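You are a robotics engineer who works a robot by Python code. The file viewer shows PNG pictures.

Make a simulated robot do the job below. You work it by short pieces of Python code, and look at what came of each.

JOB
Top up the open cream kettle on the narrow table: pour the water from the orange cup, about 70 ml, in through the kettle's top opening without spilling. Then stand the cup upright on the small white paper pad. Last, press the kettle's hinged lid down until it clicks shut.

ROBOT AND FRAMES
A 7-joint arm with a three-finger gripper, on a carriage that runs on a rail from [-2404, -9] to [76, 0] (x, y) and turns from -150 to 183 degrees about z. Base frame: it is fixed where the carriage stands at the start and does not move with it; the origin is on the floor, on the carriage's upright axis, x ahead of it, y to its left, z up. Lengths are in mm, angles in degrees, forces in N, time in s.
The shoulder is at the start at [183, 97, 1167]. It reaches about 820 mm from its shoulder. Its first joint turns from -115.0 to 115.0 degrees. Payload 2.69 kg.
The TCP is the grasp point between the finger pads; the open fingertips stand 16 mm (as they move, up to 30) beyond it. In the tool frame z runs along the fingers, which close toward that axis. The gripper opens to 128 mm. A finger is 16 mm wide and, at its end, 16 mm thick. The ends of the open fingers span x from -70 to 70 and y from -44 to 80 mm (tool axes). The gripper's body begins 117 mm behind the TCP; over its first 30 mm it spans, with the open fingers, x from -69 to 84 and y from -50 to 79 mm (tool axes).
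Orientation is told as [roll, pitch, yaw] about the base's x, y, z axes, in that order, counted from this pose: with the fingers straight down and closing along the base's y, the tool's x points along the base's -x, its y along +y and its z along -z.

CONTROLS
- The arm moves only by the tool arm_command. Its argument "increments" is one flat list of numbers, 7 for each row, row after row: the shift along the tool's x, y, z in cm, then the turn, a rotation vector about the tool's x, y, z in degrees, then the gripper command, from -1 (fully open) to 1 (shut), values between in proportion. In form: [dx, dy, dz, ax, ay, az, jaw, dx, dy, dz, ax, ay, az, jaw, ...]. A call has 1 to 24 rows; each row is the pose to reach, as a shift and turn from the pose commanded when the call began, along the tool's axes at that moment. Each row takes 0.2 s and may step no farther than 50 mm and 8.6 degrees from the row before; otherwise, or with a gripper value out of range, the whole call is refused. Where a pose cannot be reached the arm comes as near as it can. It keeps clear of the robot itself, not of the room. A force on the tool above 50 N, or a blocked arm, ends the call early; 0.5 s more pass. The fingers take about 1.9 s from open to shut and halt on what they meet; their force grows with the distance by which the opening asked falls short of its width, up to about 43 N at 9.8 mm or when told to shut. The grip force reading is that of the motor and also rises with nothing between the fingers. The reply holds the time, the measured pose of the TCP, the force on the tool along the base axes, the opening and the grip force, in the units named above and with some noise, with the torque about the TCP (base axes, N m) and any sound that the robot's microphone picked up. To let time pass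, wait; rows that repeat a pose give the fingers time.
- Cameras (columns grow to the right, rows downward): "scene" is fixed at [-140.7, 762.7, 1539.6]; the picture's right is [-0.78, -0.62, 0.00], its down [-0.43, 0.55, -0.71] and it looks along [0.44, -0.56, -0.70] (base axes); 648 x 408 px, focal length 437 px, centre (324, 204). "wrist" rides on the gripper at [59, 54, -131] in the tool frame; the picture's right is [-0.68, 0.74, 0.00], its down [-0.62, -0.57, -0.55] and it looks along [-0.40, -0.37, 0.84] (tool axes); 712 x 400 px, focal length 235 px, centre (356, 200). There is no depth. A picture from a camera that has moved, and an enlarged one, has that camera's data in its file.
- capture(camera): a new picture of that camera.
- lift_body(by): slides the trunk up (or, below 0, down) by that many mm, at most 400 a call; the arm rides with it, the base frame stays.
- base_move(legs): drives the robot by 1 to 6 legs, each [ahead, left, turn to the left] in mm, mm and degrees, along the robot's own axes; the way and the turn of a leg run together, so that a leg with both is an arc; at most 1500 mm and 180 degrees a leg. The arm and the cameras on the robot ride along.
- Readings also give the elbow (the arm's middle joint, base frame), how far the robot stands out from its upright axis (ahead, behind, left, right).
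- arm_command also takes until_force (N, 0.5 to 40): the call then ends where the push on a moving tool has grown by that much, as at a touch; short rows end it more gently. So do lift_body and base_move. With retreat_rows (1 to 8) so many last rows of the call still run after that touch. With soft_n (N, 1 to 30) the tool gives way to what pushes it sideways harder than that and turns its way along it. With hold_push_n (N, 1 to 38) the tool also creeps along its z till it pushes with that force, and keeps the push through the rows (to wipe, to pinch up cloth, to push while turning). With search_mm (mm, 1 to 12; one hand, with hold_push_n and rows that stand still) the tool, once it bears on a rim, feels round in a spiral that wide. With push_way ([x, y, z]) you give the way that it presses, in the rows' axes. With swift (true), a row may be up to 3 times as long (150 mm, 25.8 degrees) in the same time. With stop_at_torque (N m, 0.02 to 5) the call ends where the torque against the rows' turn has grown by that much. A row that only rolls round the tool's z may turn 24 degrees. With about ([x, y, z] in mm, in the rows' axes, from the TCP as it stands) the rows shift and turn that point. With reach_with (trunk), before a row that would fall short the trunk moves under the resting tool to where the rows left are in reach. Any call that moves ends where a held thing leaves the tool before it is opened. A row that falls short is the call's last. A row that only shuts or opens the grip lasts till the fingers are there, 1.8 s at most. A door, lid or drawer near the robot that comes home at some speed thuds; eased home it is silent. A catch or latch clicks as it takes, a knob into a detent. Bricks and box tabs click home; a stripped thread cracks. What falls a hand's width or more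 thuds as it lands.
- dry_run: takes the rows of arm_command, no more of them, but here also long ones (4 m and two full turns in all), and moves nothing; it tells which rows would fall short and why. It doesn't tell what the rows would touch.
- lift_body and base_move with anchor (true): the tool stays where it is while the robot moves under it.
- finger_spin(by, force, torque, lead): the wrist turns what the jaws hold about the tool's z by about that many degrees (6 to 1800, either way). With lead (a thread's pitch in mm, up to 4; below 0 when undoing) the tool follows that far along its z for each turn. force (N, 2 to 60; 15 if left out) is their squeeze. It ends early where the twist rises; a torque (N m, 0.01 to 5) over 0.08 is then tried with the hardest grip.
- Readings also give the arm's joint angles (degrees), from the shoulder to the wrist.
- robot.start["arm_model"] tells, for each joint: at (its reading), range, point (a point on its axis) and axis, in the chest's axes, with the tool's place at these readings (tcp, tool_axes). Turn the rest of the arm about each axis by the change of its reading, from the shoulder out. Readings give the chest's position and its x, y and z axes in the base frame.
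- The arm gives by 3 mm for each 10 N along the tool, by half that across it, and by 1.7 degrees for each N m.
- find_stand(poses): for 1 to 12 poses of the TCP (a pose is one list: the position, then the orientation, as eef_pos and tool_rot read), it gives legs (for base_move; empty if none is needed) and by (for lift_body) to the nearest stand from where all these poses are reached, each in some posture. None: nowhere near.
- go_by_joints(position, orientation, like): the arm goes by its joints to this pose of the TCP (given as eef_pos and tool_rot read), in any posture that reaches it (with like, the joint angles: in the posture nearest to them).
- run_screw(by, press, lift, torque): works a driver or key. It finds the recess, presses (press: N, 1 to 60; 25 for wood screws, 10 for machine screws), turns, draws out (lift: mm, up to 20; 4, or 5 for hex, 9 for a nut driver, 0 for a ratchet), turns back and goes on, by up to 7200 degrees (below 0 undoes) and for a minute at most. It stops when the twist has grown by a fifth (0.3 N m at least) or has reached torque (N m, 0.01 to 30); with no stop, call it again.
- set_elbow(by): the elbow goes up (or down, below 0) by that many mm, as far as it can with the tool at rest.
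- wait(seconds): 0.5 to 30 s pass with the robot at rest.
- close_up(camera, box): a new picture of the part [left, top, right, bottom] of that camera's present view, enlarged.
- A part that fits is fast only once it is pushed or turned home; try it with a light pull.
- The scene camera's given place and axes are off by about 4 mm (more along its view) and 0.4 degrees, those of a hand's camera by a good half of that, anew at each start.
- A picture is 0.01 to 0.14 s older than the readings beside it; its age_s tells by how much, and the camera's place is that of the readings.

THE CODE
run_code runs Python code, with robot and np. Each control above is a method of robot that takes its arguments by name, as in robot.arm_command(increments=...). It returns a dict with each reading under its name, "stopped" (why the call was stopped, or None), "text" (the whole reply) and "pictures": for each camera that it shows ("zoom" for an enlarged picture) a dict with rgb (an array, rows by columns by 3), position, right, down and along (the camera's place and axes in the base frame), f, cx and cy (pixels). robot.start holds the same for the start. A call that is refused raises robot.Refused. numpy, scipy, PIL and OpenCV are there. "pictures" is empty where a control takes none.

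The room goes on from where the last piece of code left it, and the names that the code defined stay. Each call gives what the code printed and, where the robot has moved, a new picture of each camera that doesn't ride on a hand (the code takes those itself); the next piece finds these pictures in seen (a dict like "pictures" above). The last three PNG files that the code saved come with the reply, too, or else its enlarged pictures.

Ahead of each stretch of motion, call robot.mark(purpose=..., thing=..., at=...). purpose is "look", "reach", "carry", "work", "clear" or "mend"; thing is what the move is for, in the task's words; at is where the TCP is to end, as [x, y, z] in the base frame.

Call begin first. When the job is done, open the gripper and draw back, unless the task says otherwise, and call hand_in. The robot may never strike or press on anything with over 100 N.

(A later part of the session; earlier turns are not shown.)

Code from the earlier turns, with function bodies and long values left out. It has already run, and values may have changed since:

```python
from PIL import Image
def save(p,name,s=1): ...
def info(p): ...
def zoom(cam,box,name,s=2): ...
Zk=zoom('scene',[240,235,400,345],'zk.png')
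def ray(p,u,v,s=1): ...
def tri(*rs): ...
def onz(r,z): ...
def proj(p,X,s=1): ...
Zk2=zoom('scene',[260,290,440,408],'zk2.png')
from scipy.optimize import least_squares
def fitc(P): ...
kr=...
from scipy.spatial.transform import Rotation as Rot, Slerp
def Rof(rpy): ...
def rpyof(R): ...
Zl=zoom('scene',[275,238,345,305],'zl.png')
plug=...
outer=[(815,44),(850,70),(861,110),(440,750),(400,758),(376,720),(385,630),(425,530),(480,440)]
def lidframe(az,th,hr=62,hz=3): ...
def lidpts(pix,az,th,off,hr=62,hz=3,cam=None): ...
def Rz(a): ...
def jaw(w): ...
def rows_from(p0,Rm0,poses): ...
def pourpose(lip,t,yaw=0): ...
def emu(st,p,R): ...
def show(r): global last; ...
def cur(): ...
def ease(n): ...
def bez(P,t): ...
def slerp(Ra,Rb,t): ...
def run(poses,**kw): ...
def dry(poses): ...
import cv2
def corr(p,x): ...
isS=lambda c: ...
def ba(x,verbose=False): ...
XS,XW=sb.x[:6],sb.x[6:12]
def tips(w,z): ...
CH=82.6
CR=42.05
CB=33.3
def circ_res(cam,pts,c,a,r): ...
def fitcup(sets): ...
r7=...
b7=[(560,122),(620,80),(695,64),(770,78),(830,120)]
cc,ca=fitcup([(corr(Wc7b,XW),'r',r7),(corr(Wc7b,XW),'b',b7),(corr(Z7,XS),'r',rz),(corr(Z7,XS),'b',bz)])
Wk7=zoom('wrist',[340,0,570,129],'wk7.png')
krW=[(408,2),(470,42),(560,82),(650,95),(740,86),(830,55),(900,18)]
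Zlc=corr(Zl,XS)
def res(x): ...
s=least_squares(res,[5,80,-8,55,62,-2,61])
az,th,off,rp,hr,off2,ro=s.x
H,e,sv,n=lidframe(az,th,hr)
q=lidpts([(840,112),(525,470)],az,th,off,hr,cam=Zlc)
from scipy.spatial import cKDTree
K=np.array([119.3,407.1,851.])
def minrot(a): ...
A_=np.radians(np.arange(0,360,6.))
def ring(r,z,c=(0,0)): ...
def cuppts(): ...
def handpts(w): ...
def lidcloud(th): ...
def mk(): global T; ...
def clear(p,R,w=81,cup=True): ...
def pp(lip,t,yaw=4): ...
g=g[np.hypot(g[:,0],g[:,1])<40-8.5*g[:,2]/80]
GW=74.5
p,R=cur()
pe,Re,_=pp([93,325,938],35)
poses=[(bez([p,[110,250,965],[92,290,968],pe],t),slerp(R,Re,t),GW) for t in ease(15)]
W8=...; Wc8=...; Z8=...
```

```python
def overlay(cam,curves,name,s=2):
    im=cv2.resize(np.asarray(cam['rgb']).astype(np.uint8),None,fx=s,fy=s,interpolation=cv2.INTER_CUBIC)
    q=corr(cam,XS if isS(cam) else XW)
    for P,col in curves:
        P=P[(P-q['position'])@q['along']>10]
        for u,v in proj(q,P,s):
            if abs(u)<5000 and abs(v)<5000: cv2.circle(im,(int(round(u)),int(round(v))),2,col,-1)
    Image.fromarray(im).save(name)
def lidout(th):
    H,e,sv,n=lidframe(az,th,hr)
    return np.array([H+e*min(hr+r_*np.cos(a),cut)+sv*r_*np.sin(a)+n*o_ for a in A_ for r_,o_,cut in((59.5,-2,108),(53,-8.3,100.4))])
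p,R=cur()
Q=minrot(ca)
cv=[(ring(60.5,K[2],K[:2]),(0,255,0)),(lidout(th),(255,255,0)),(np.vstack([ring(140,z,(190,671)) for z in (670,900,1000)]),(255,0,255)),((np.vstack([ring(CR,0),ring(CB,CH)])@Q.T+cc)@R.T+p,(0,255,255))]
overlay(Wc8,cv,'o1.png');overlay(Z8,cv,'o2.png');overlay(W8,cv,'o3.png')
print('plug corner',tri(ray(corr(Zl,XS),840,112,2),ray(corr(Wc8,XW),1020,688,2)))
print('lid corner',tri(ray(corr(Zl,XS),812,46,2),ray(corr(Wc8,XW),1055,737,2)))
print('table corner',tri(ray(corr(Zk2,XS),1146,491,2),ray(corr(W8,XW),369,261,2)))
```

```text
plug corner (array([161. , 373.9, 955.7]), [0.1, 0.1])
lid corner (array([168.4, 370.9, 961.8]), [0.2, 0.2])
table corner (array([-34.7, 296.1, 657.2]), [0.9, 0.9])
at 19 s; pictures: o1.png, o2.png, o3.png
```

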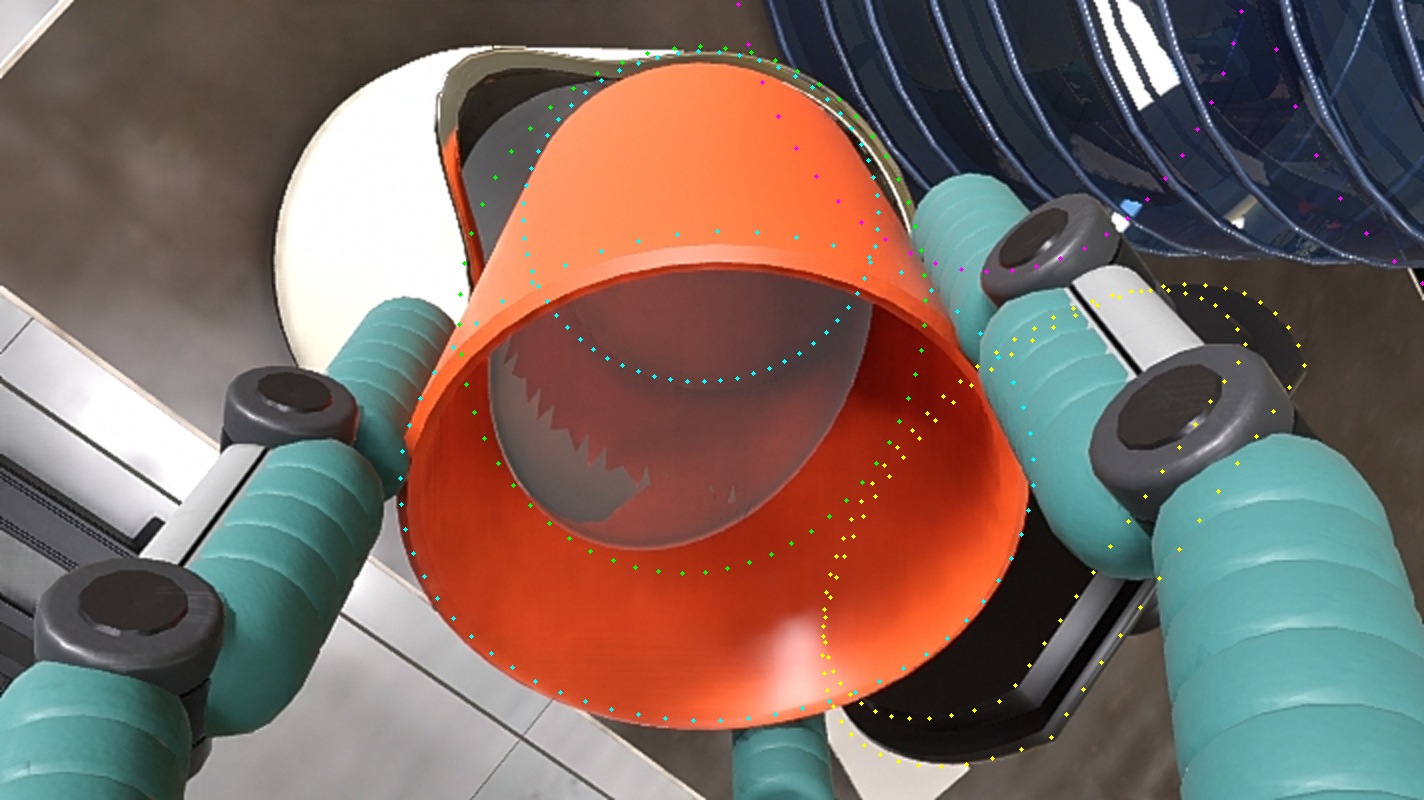

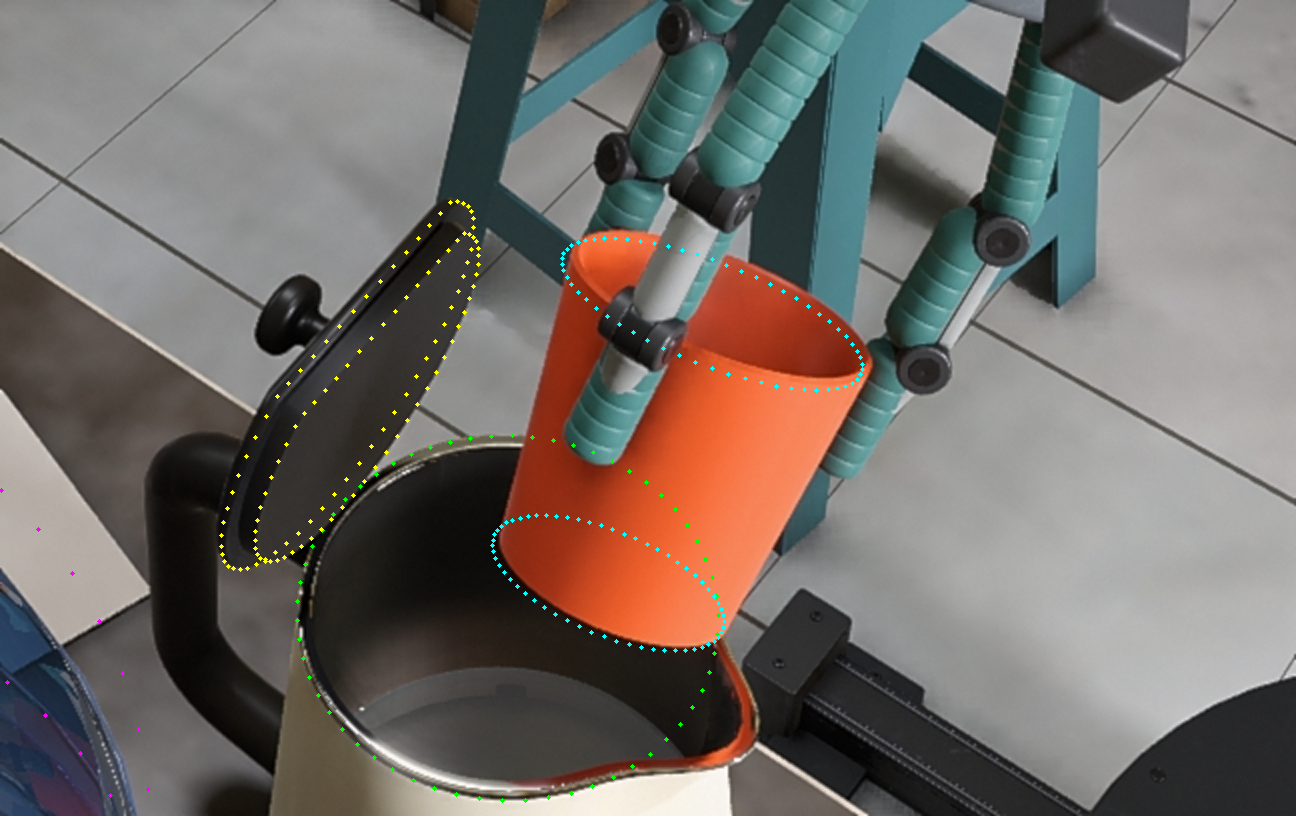

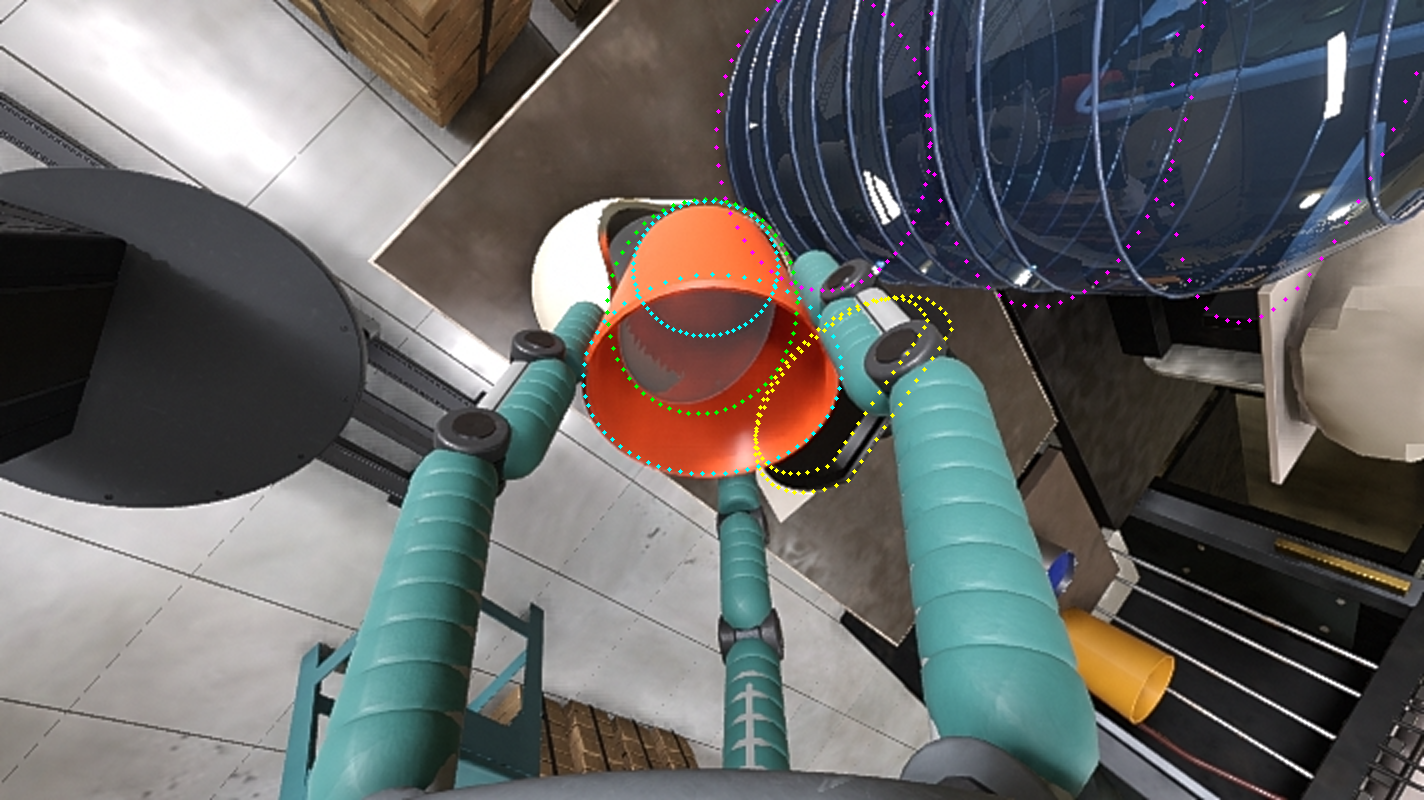

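```python
def lipat(t): return [95,418,np.interp(t,[50,55,60,70,85,100,108],[906,897,891,884,880,882,886])]
p,R=cur();Q=minrot(ca);l0=p+R@(cc+Q@[0,-41,0])
poses=[pp(bez([l0,[93,395,935],lipat(54)],t),35+19*t) for t in ease(13)]
print([min(min(v) for v in clear(a,b).values()) for a,b,_ in poses])
more=[pp(lipat(t),t) for t in np.linspace(59,107,11)]
print([min(min(v) for v in clear(a,b).values()) for a,b,_ in more])
if dry(poses+more):
    robot.mark(purpose='carry',thing='orange cup',at=[float(x) for x in poses[-1][0]])
    run(poses);print(poses[-1][0],rpyof(poses[-1][1]))
    Wc9=zoom('wrist',[170,80,540,288],'wc9.png')
    Z9=zoom('scene',[250,230,440,360],'z9.png')
```

```text
[22, 22, 21, 17, 13, 11, 10, 10, 10, 10, 10, 10, 10]
[11, 12, 12, 13, 13, 13, 13, 14, 14, 14, 14]
every row is in reach
{'stopped': None, 'clock': 22.1, 'eef_pos': [92.4, 443.9, 932.7], 'tool_rot': [50.4, -5.2, -1.9], 'contact_force': [-0.3, 0.4, -1.9], 'ft_torque': [-0.03, -0.03, -0.05], 'grip_width': 80.8, 'grasp_force': 23.9, 'joint angles': [-91.9, 97.6, 16.6, 136.0, 71.6, 54.3, -74.8], 'elbow': [-65.2, 193.1, 1300.1], "joints allow a turn about the tool's z of": [250.0, -80.0], 'trunk travel left (down, up)': [-653.0, 337.0], 'robot x, y, heading': [-176.0, -1.0, 20.2], 'chest position': [-174.9, -0.3, 1035.4]}
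[ 93.2 443.7 932.8] [50.  -4.9 -2.3]
at 23 s; pictures: scene, wc9.png, z9.png
```

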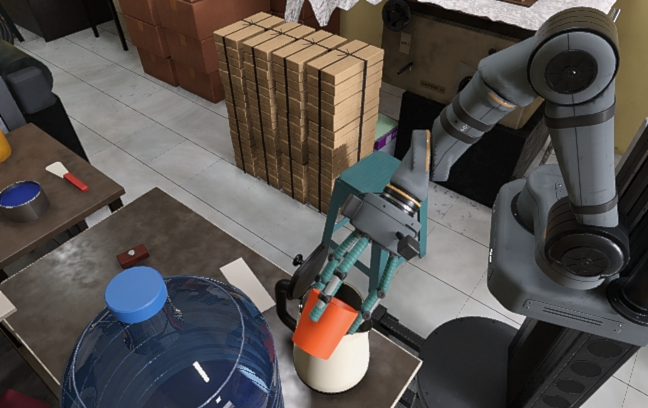

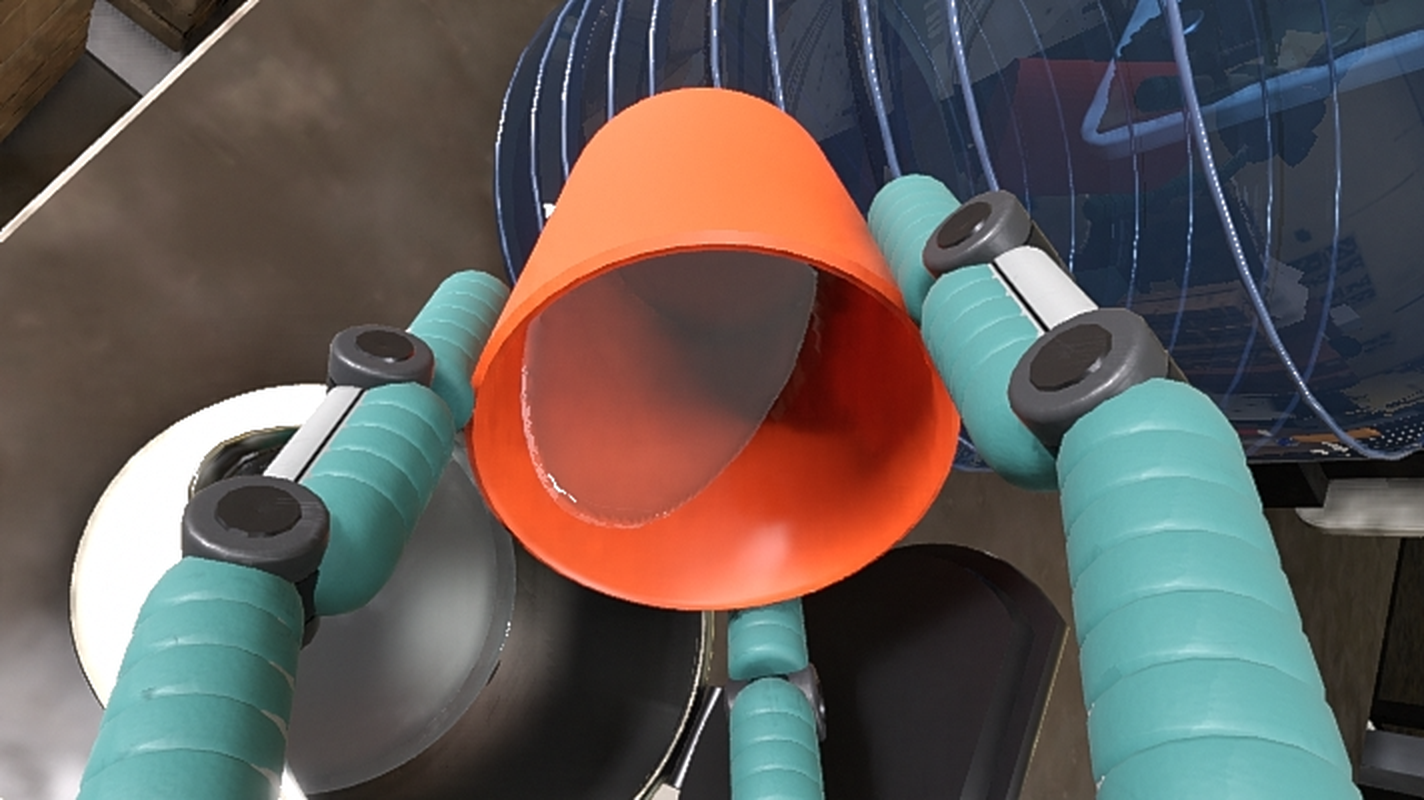

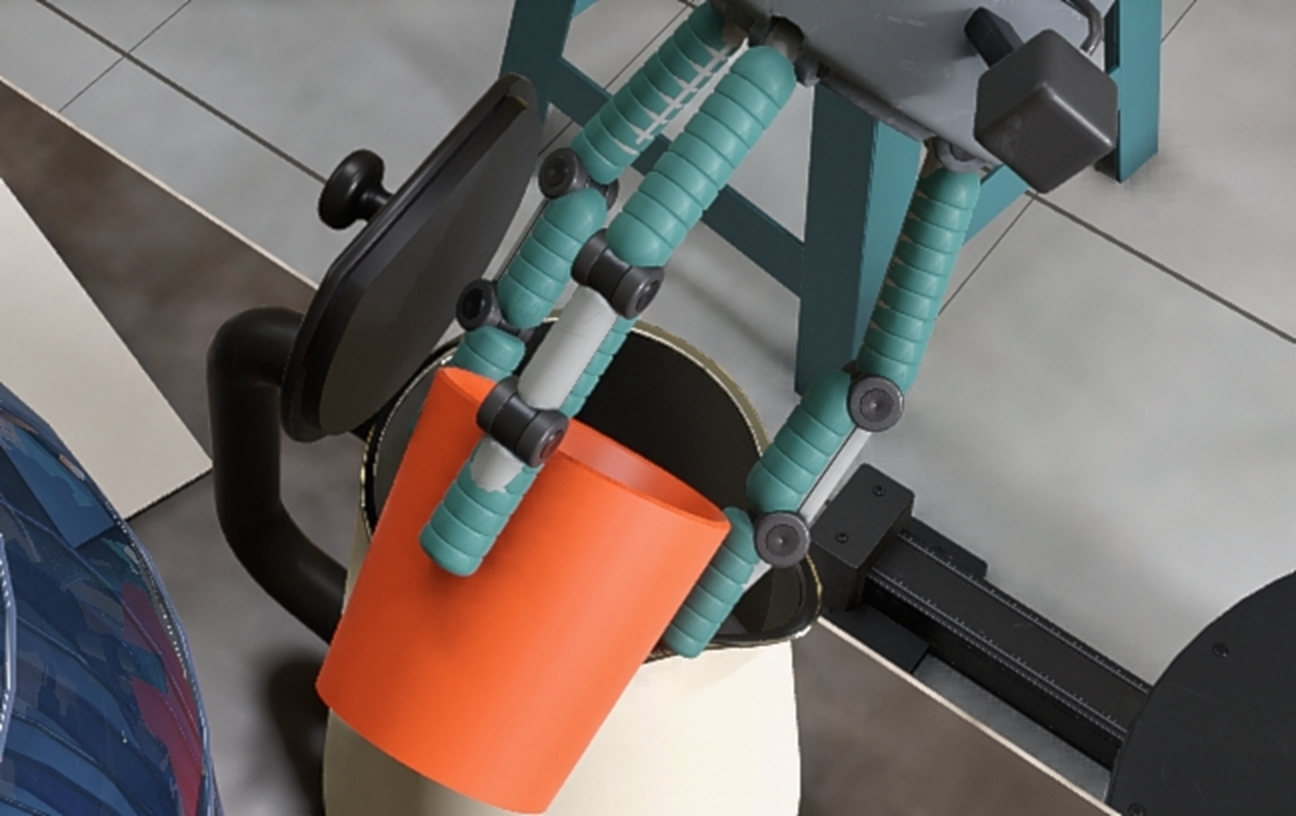

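```python
ts=54+np.cumsum([0.8,1.4]+[1.5]*3+[1.1]*15+[1.3,1.5,1.7,1.9])
poses=[pp(lipat(t),t) for t in ts];print(ts[-1])
robot.mark(purpose='work',thing='water from the orange cup into the kettle',at=[float(x) for x in pp(lipat(106),106)[0]])
if dry(poses):
    run(poses);print(poses[-1][0],rpyof(poses[-1][1]))
    Wc10=zoom('wrist',[130,90,560,332],'wc10.png')
    Z10=zoom('scene',[250,230,440,360],'z10.png')
```

```text
83.60000000000001
every row is in reach
{'stopped': None, 'clock': 27.9, 'eef_pos': [95.7, 422.3, 923.0], 'tool_rot': [79.3, -0.7, -4.2], 'contact_force': [0.7, 0.8, 0.7], 'ft_torque': [-0.04, -0.04, 0.03], 'grip_width': 80.8, 'grasp_force': 22.8, 'joint angles': [-95.0, 118.1, 46.4, 135.6, 63.1, 95.0, -121.4], 'elbow': [46.3, 152.4, 1208.0], "joints allow a turn about the tool's z of": [300.0, -40.0], 'trunk travel left (down, up)': [-653.0, 337.0], 'robot x, y, heading': [-176.0, -1.0, 20.2], 'chest position': [-174.8, -0.5, 1035.4]}
[ 94.6 423.6 922.7] [79.4 -1.2 -3.9]
at 29 s; pictures: scene, wc10.png, z10.png
```

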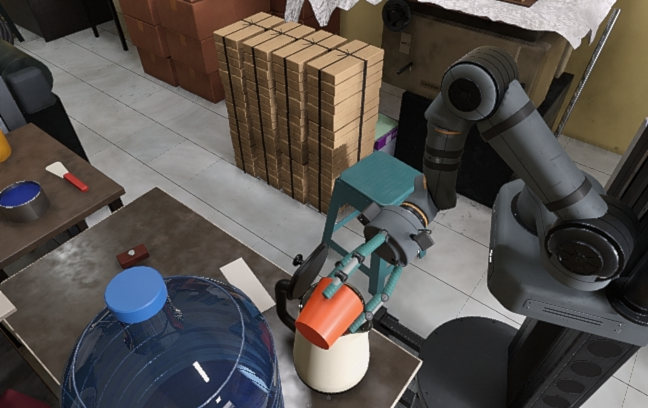

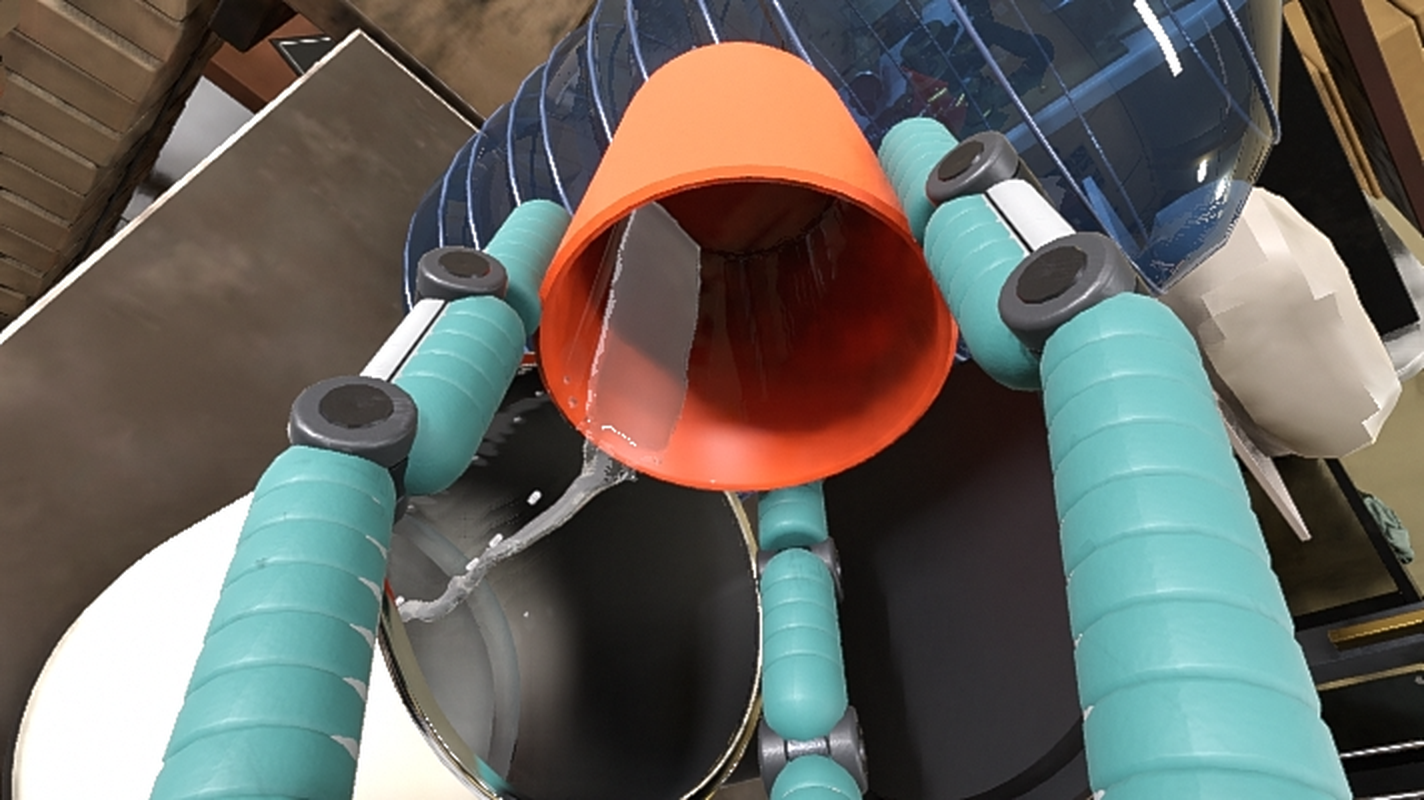

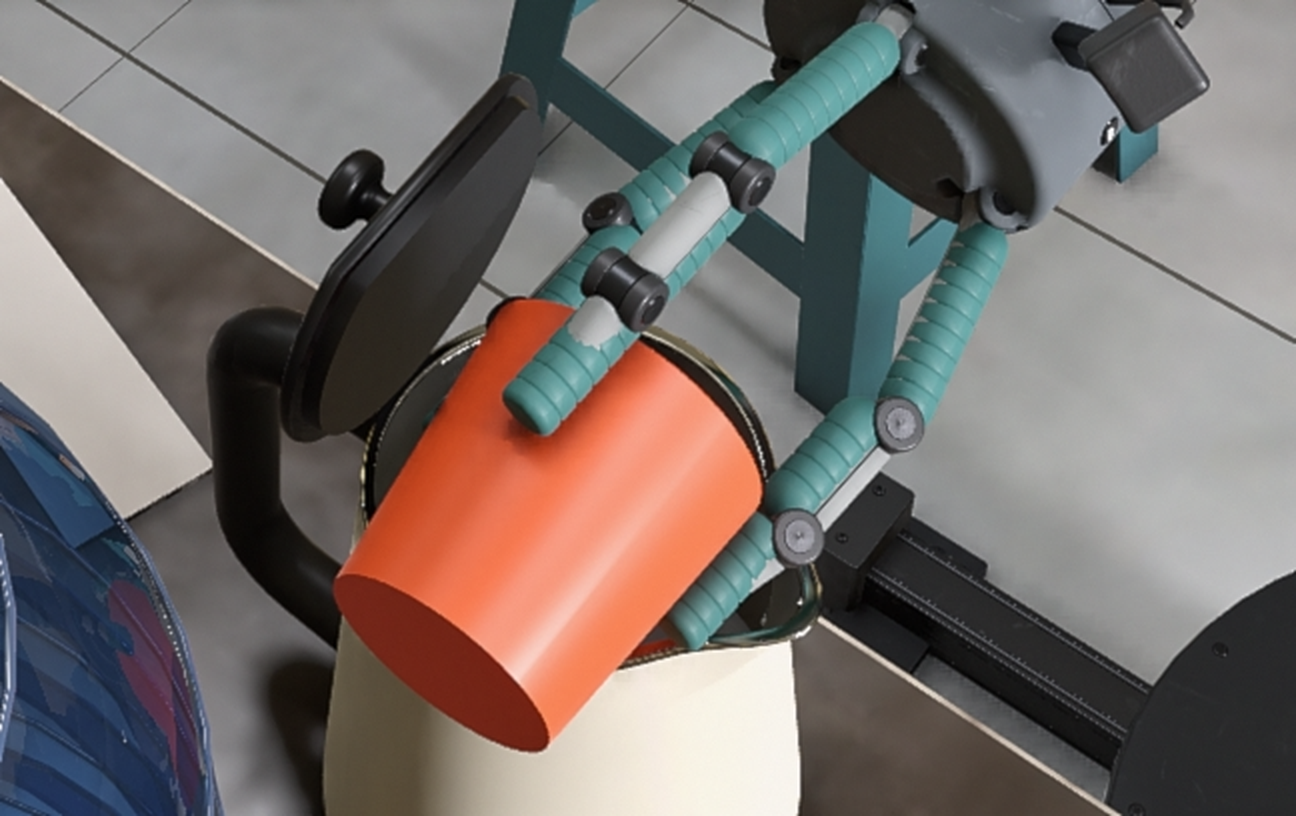

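```python
poses=[pp(lipat(t),t) for t in 83.6+(102-83.6)*ease(12)]
poses+=[poses[-1]]*5
if dry(poses):
    run(poses);print(poses[-1][0],rpyof(poses[-1][1]))
    Wc11=zoom('wrist',[130,90,560,332],'wc11.png')
    Z11=zoom('scene',[250,230,440,360],'z11.png')
```

```text
every row is in reach
{'stopped': None, 'clock': 35.8, 'eef_pos': [95.9, 411.3, 923.3], 'tool_rot': [97.8, 1.1, -3.6], 'contact_force': [-1.0, 0.1, -0.5], 'mean force': [-0.2, 0.02, -0.33], 'ft_torque': [0.0, 0.02, 0.01], 'grip_width': 80.8, 'grasp_force': 22.3, 'joint angles': [-89.3, 117.3, 66.4, 128.8, 43.7, 118.8, -144.4], 'elbow': [104.4, 132.1, 1121.2], "joints allow a turn about the tool's z of": [330.0, -30.0], 'trunk travel left (down, up)': [-653.0, 337.0], 'robot x, y, heading': [-176.0, -1.0, 20.2], 'chest position': [-173.9, -0.9, 1036.1]}
[ 95.6 410.  924.9] [97.6  1.4 -3.9]
at 36 s; pictures: scene, wc11.png, z11.png
```

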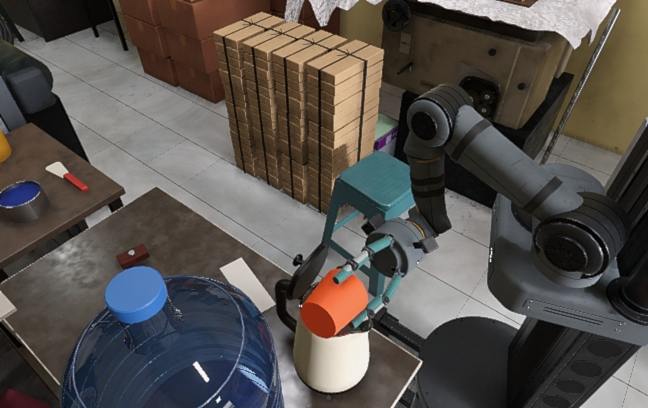

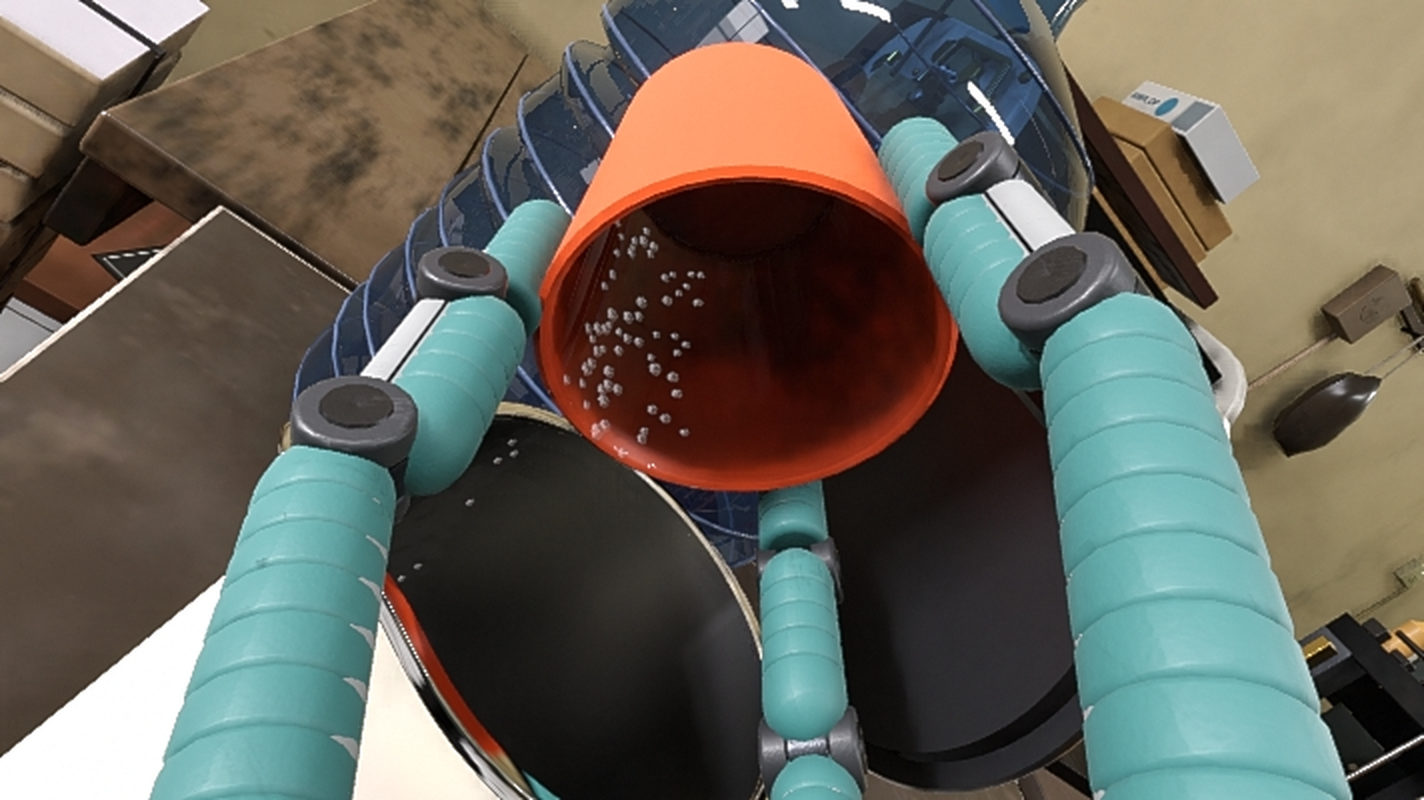

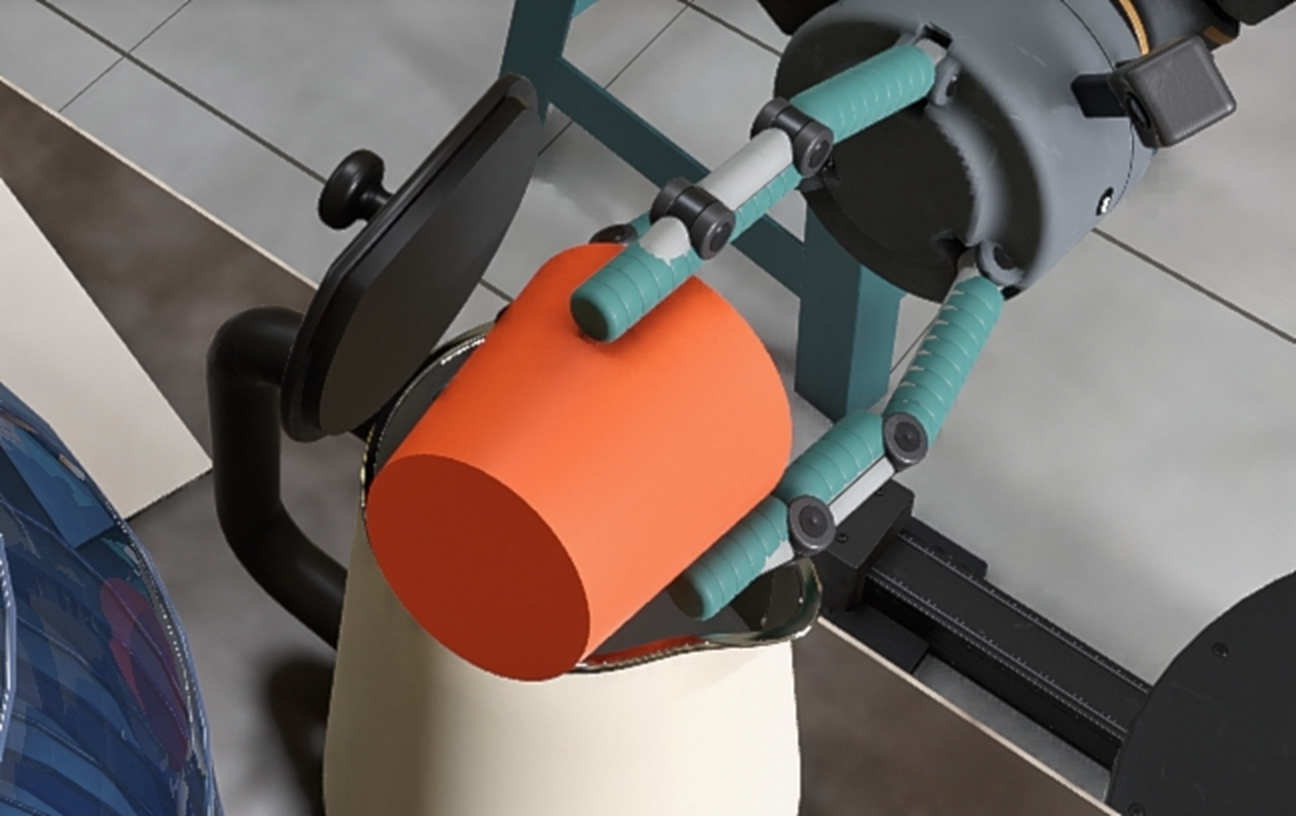

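```python
from scipy.interpolate import CubicSpline,PchipInterpolator
PAD=np.array([389.8,388.6,659.6])
lipE=PAD+[0,0,CH+22]+Rz(4)@[0,-41,0]
wp=np.array([[95,418,883,102],[90,410,902,76],[88,365,930,50],[100,295,947,29],[175,243,942,13],[290,255,895,3],[372,325,815,0],[*lipE,0]])
tk=[0,5,8.5,11.5,14.5,17.5,20.5,24]
cs=CubicSpline(tk,wp,bc_type='clamped')
poses=[pp(cs(i)[:3],max(cs(i)[3],0)) for i in range(1,25)]
print([min(min(v) for v in clear(a,b).values()) for a,b,_ in poses])
print([int(np.linalg.norm(a[0]-b[0])) for a,b in zip(poses[:-1],poses[1:])],np.diff(cs(np.arange(25))[:,3]))
if dry(poses) and min(min(min(v) for v in clear(a,b).values()) for a,b,_ in poses)>=12:
    robot.mark(purpose='carry',thing='orange cup',at=[float(x) for x in poses[-1][0]-[0,0,22]])
    run(poses);print(poses[-1][0],rpyof(poses[-1][1]))
    W12=robot.capture(camera='wrist')['pictures']['wrist'];save(W12,'w12.png',2)
    Wc12=zoom('wrist',[210,90,500,253],'wc12.png')
    Z12=zoom('scene',[170,210,340,317],'z12.png')
```

```text
[14, 14, 15, 15, 16, 16, 16, 16, 21, 25, 28, 28, 22, 12, 15, 36, 54, 36, 57, 79, 58, 48, 44, 43]
[4, 5, 5, 5, 6, 8, 12, 16, 19, 22, 24, 28, 32, 37, 41, 45, 47, 48, 44, 35, 24, 14, 5] [-1.5 -4.  -5.9 -7.1 -7.6 -7.5 -7.4 -7.4 -7.3 -7.2 -6.9 -6.3 -5.6 -5.
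 -4.4 -3.7 -3.  -2.1 -1.3 -0.6 -0.3 -0.   0.1  0.1]
every row is in reach
{'stopped': None, 'clock': 41.1, 'eef_pos': [389.1, 388.0, 764.5], 'tool_rot': [-4.3, -8.1, 4.1], 'contact_force': [-0.5, 0.2, -0.5], 'ft_torque': [-0.02, 0.0, -0.02], 'grip_width': 80.8, 'grasp_force': 23.1, 'joint angles': [-54.9, 46.0, 62.6, 60.5, -25.5, 60.6, 14.2], 'elbow': [160.6, 302.8, 1138.6], "joints allow a turn about the tool's z of": [170.0, -200.0], 'trunk travel left (down, up)': [-653.0, 337.0], 'robot x, y, heading': [-176.0, -1.0, 20.2], 'chest position': [-174.0, -0.9, 1035.8]}
[389.7 390.3 763.3] [-4.3 -8.   4.3]
at 41 s; pictures: scene, w12.png, wc12.png, z12.png
```

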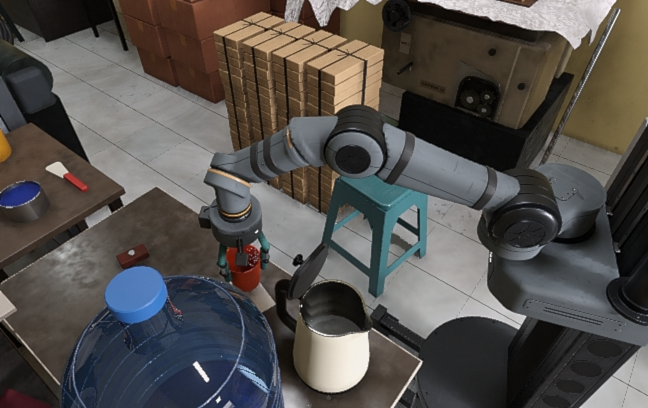

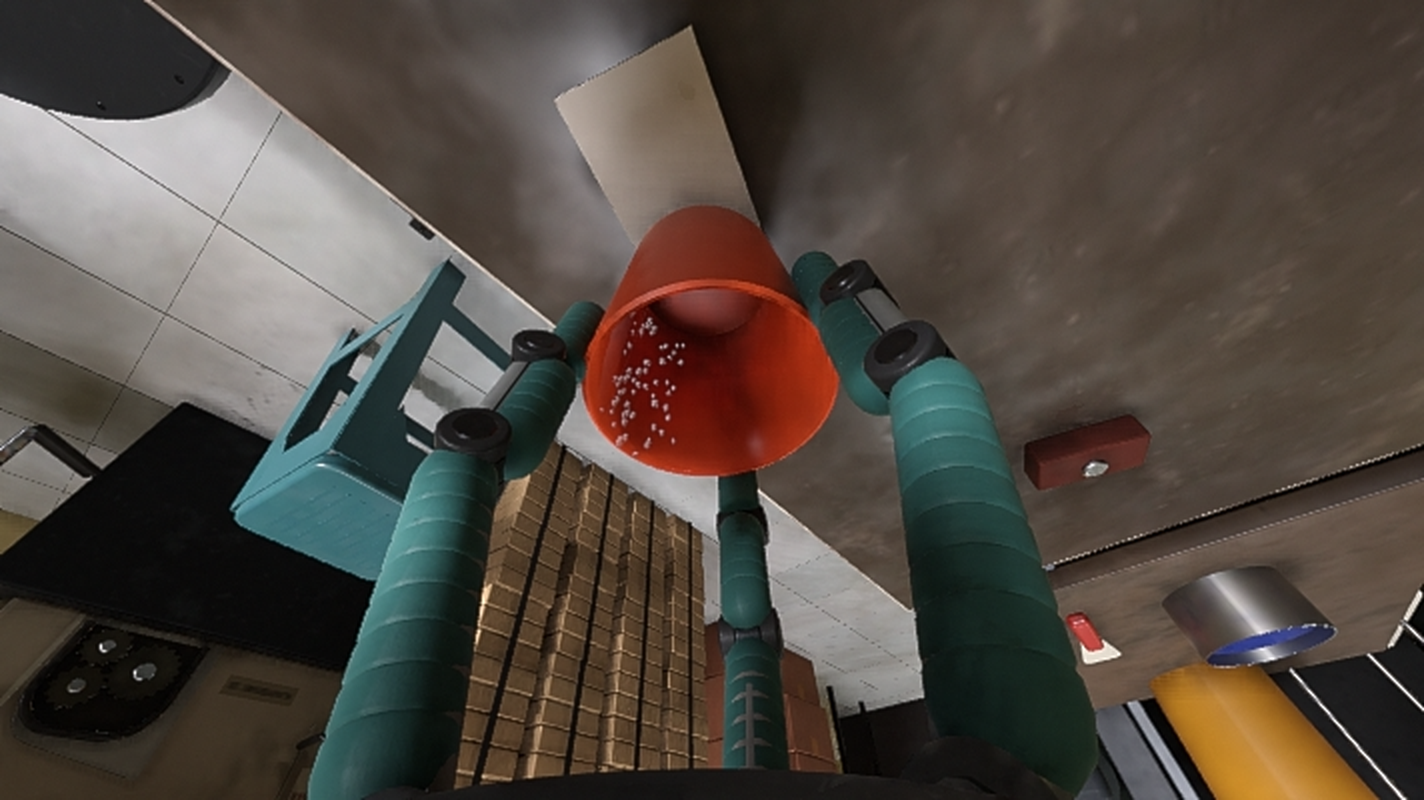

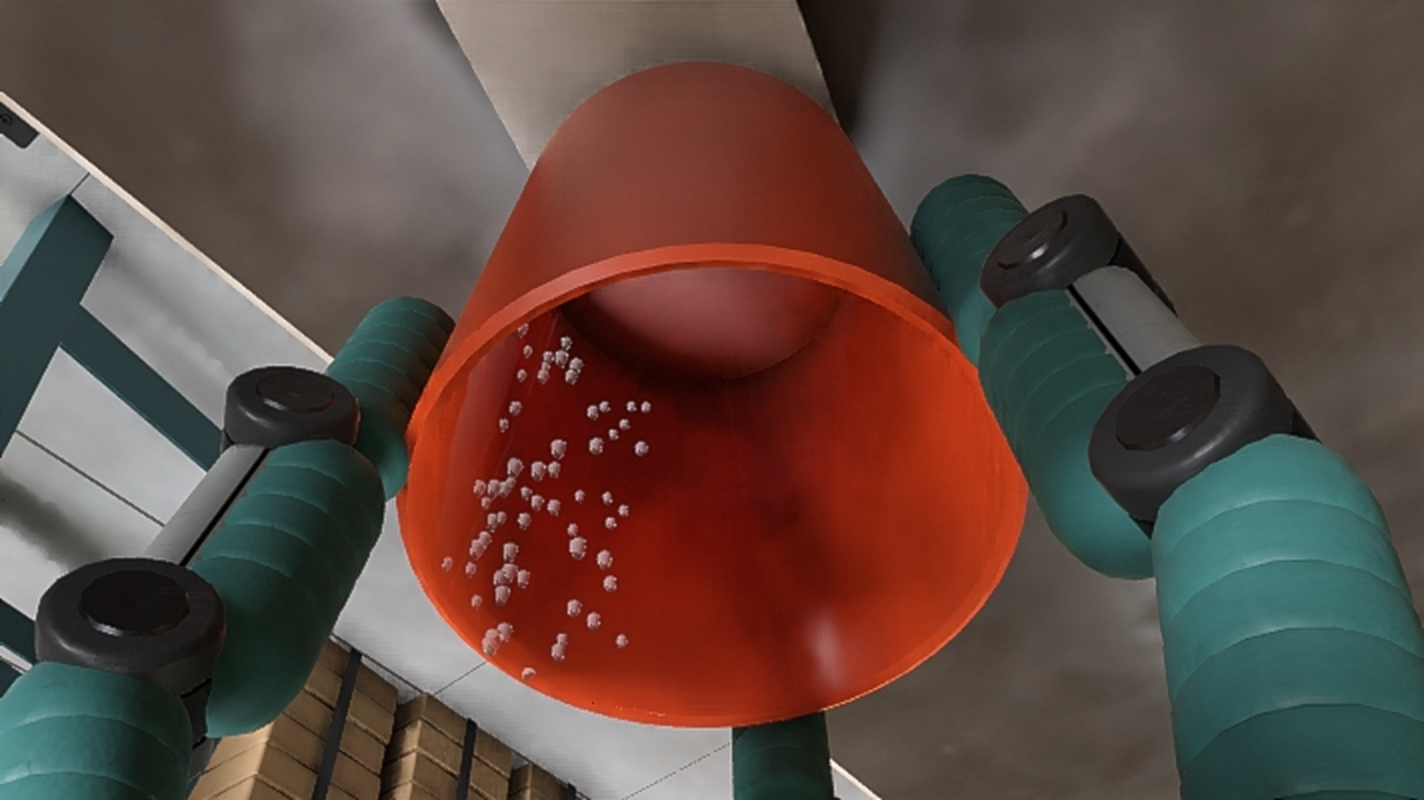

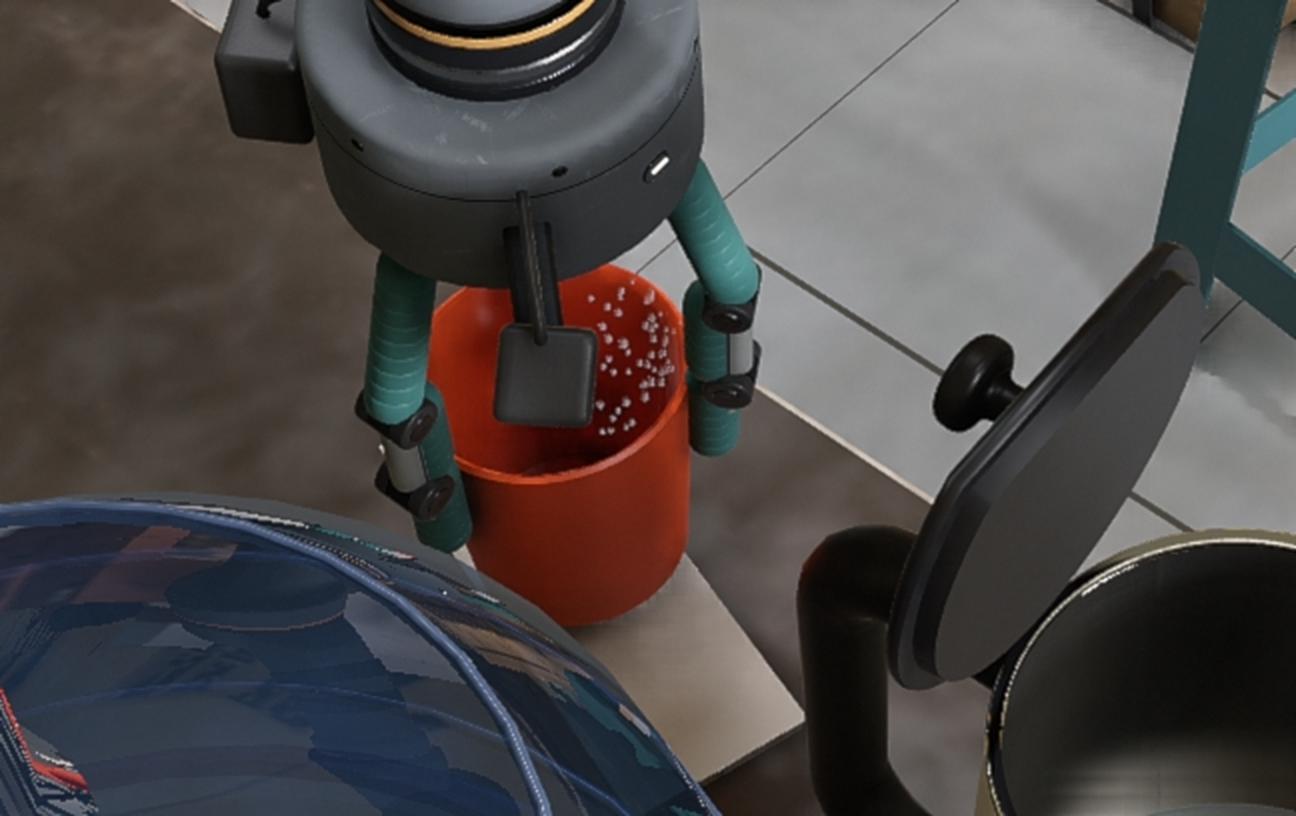

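```python
c2,a2=fitcup([(corr(Wc12,XW),'r',r7),(corr(Wc12,XW),'b',b7)])
p,R=cur();base=p+R@(c2+a2*CH);print('cup base',base,'axis',R@a2*100)
pc=[onz(ray(corr(W12,XW),u,v,2),659.6) for u,v in [(555,100),(692,26)]];print(pc)
dp=(pc[0]+pc[1])/2-np.array([308.2,412.35,659.6]);d=(PAD+dp-base);print('shift',d)
if np.linalg.norm(d[:2])<6:
    zs=[3,7,11,15,18,20,21.5,23,24.5,26,27.5,29]
    poses=[(p+np.r_[d[:2]*min(1,(i+1)/3),-z],R,GW) for i,z in enumerate(zs)]
    r=run(poses,until_force=3);print(r['text'][:200])
    Wc13=zoom('wrist',[210,90,500,253],'wc13.png')
    Z13=zoom('scene',[170,210,340,317],'z13.png')
```

```text
rim centre [ 0.  -1.  -1.1] tilt 8.8 toward 31.6 rms 0.49
cup base [389.8 387.7 683.1] axis [   0.9    0.7 -100. ]
[array([300.4, 383.7, 659.6]), array([316.9, 441.4, 659.6])]
shift [  0.5   1.2 -23.5]
{'stopped': "stopped in row 9: the force on the tool changed by as much as was asked; the commanded pose now lies on the row's line, as far along as the tool got", 'clock': 43.4, 'eef_pos': [389.8, 389.0, 741.5], 'tool_rot': [-4.2, -8.1, 4.1], 'contact_force': [-0.1, -0.8, 0.1], 'ft_torque': [0.03, 0.04, -0.02], 'grip_width': 80.8, 'grasp_force': 23.6, 'joint angles': [-54.8, 45.8, 65.2, 59.9, -25.0, 58.1, 15.4], 'elbow': [162.3, 304.9, 1124.2], "joints allow a turn about the tool's z of": [170.0, -200.0], 'trunk travel left (down, up)': [-654.0, 336.0], 'robot x, y, heading': [-176.0, -1.0, 20.2], 'chest position': [-173.9, -0.9, 1035.8], 'stopped in row 9': "the force on the tool changed by as much as was asked; the commanded pose now lies on the row's line, as far along as the tool got"}
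clock: 43.4
eef_pos: [389.8, 389.0, 741.5]
tool_rot: [-4.2, -8.1, 4.1]
contact_force: [-0.1, -0.8, 0.1]
ft_torque: [0.03, 0.04, -0.02]
grip_width: 80.8
grasp_force: 23.6
joint angles: [-54.8, 45.8, 65
at 43 s; pictures: scene, wc13.png, z13.png
```

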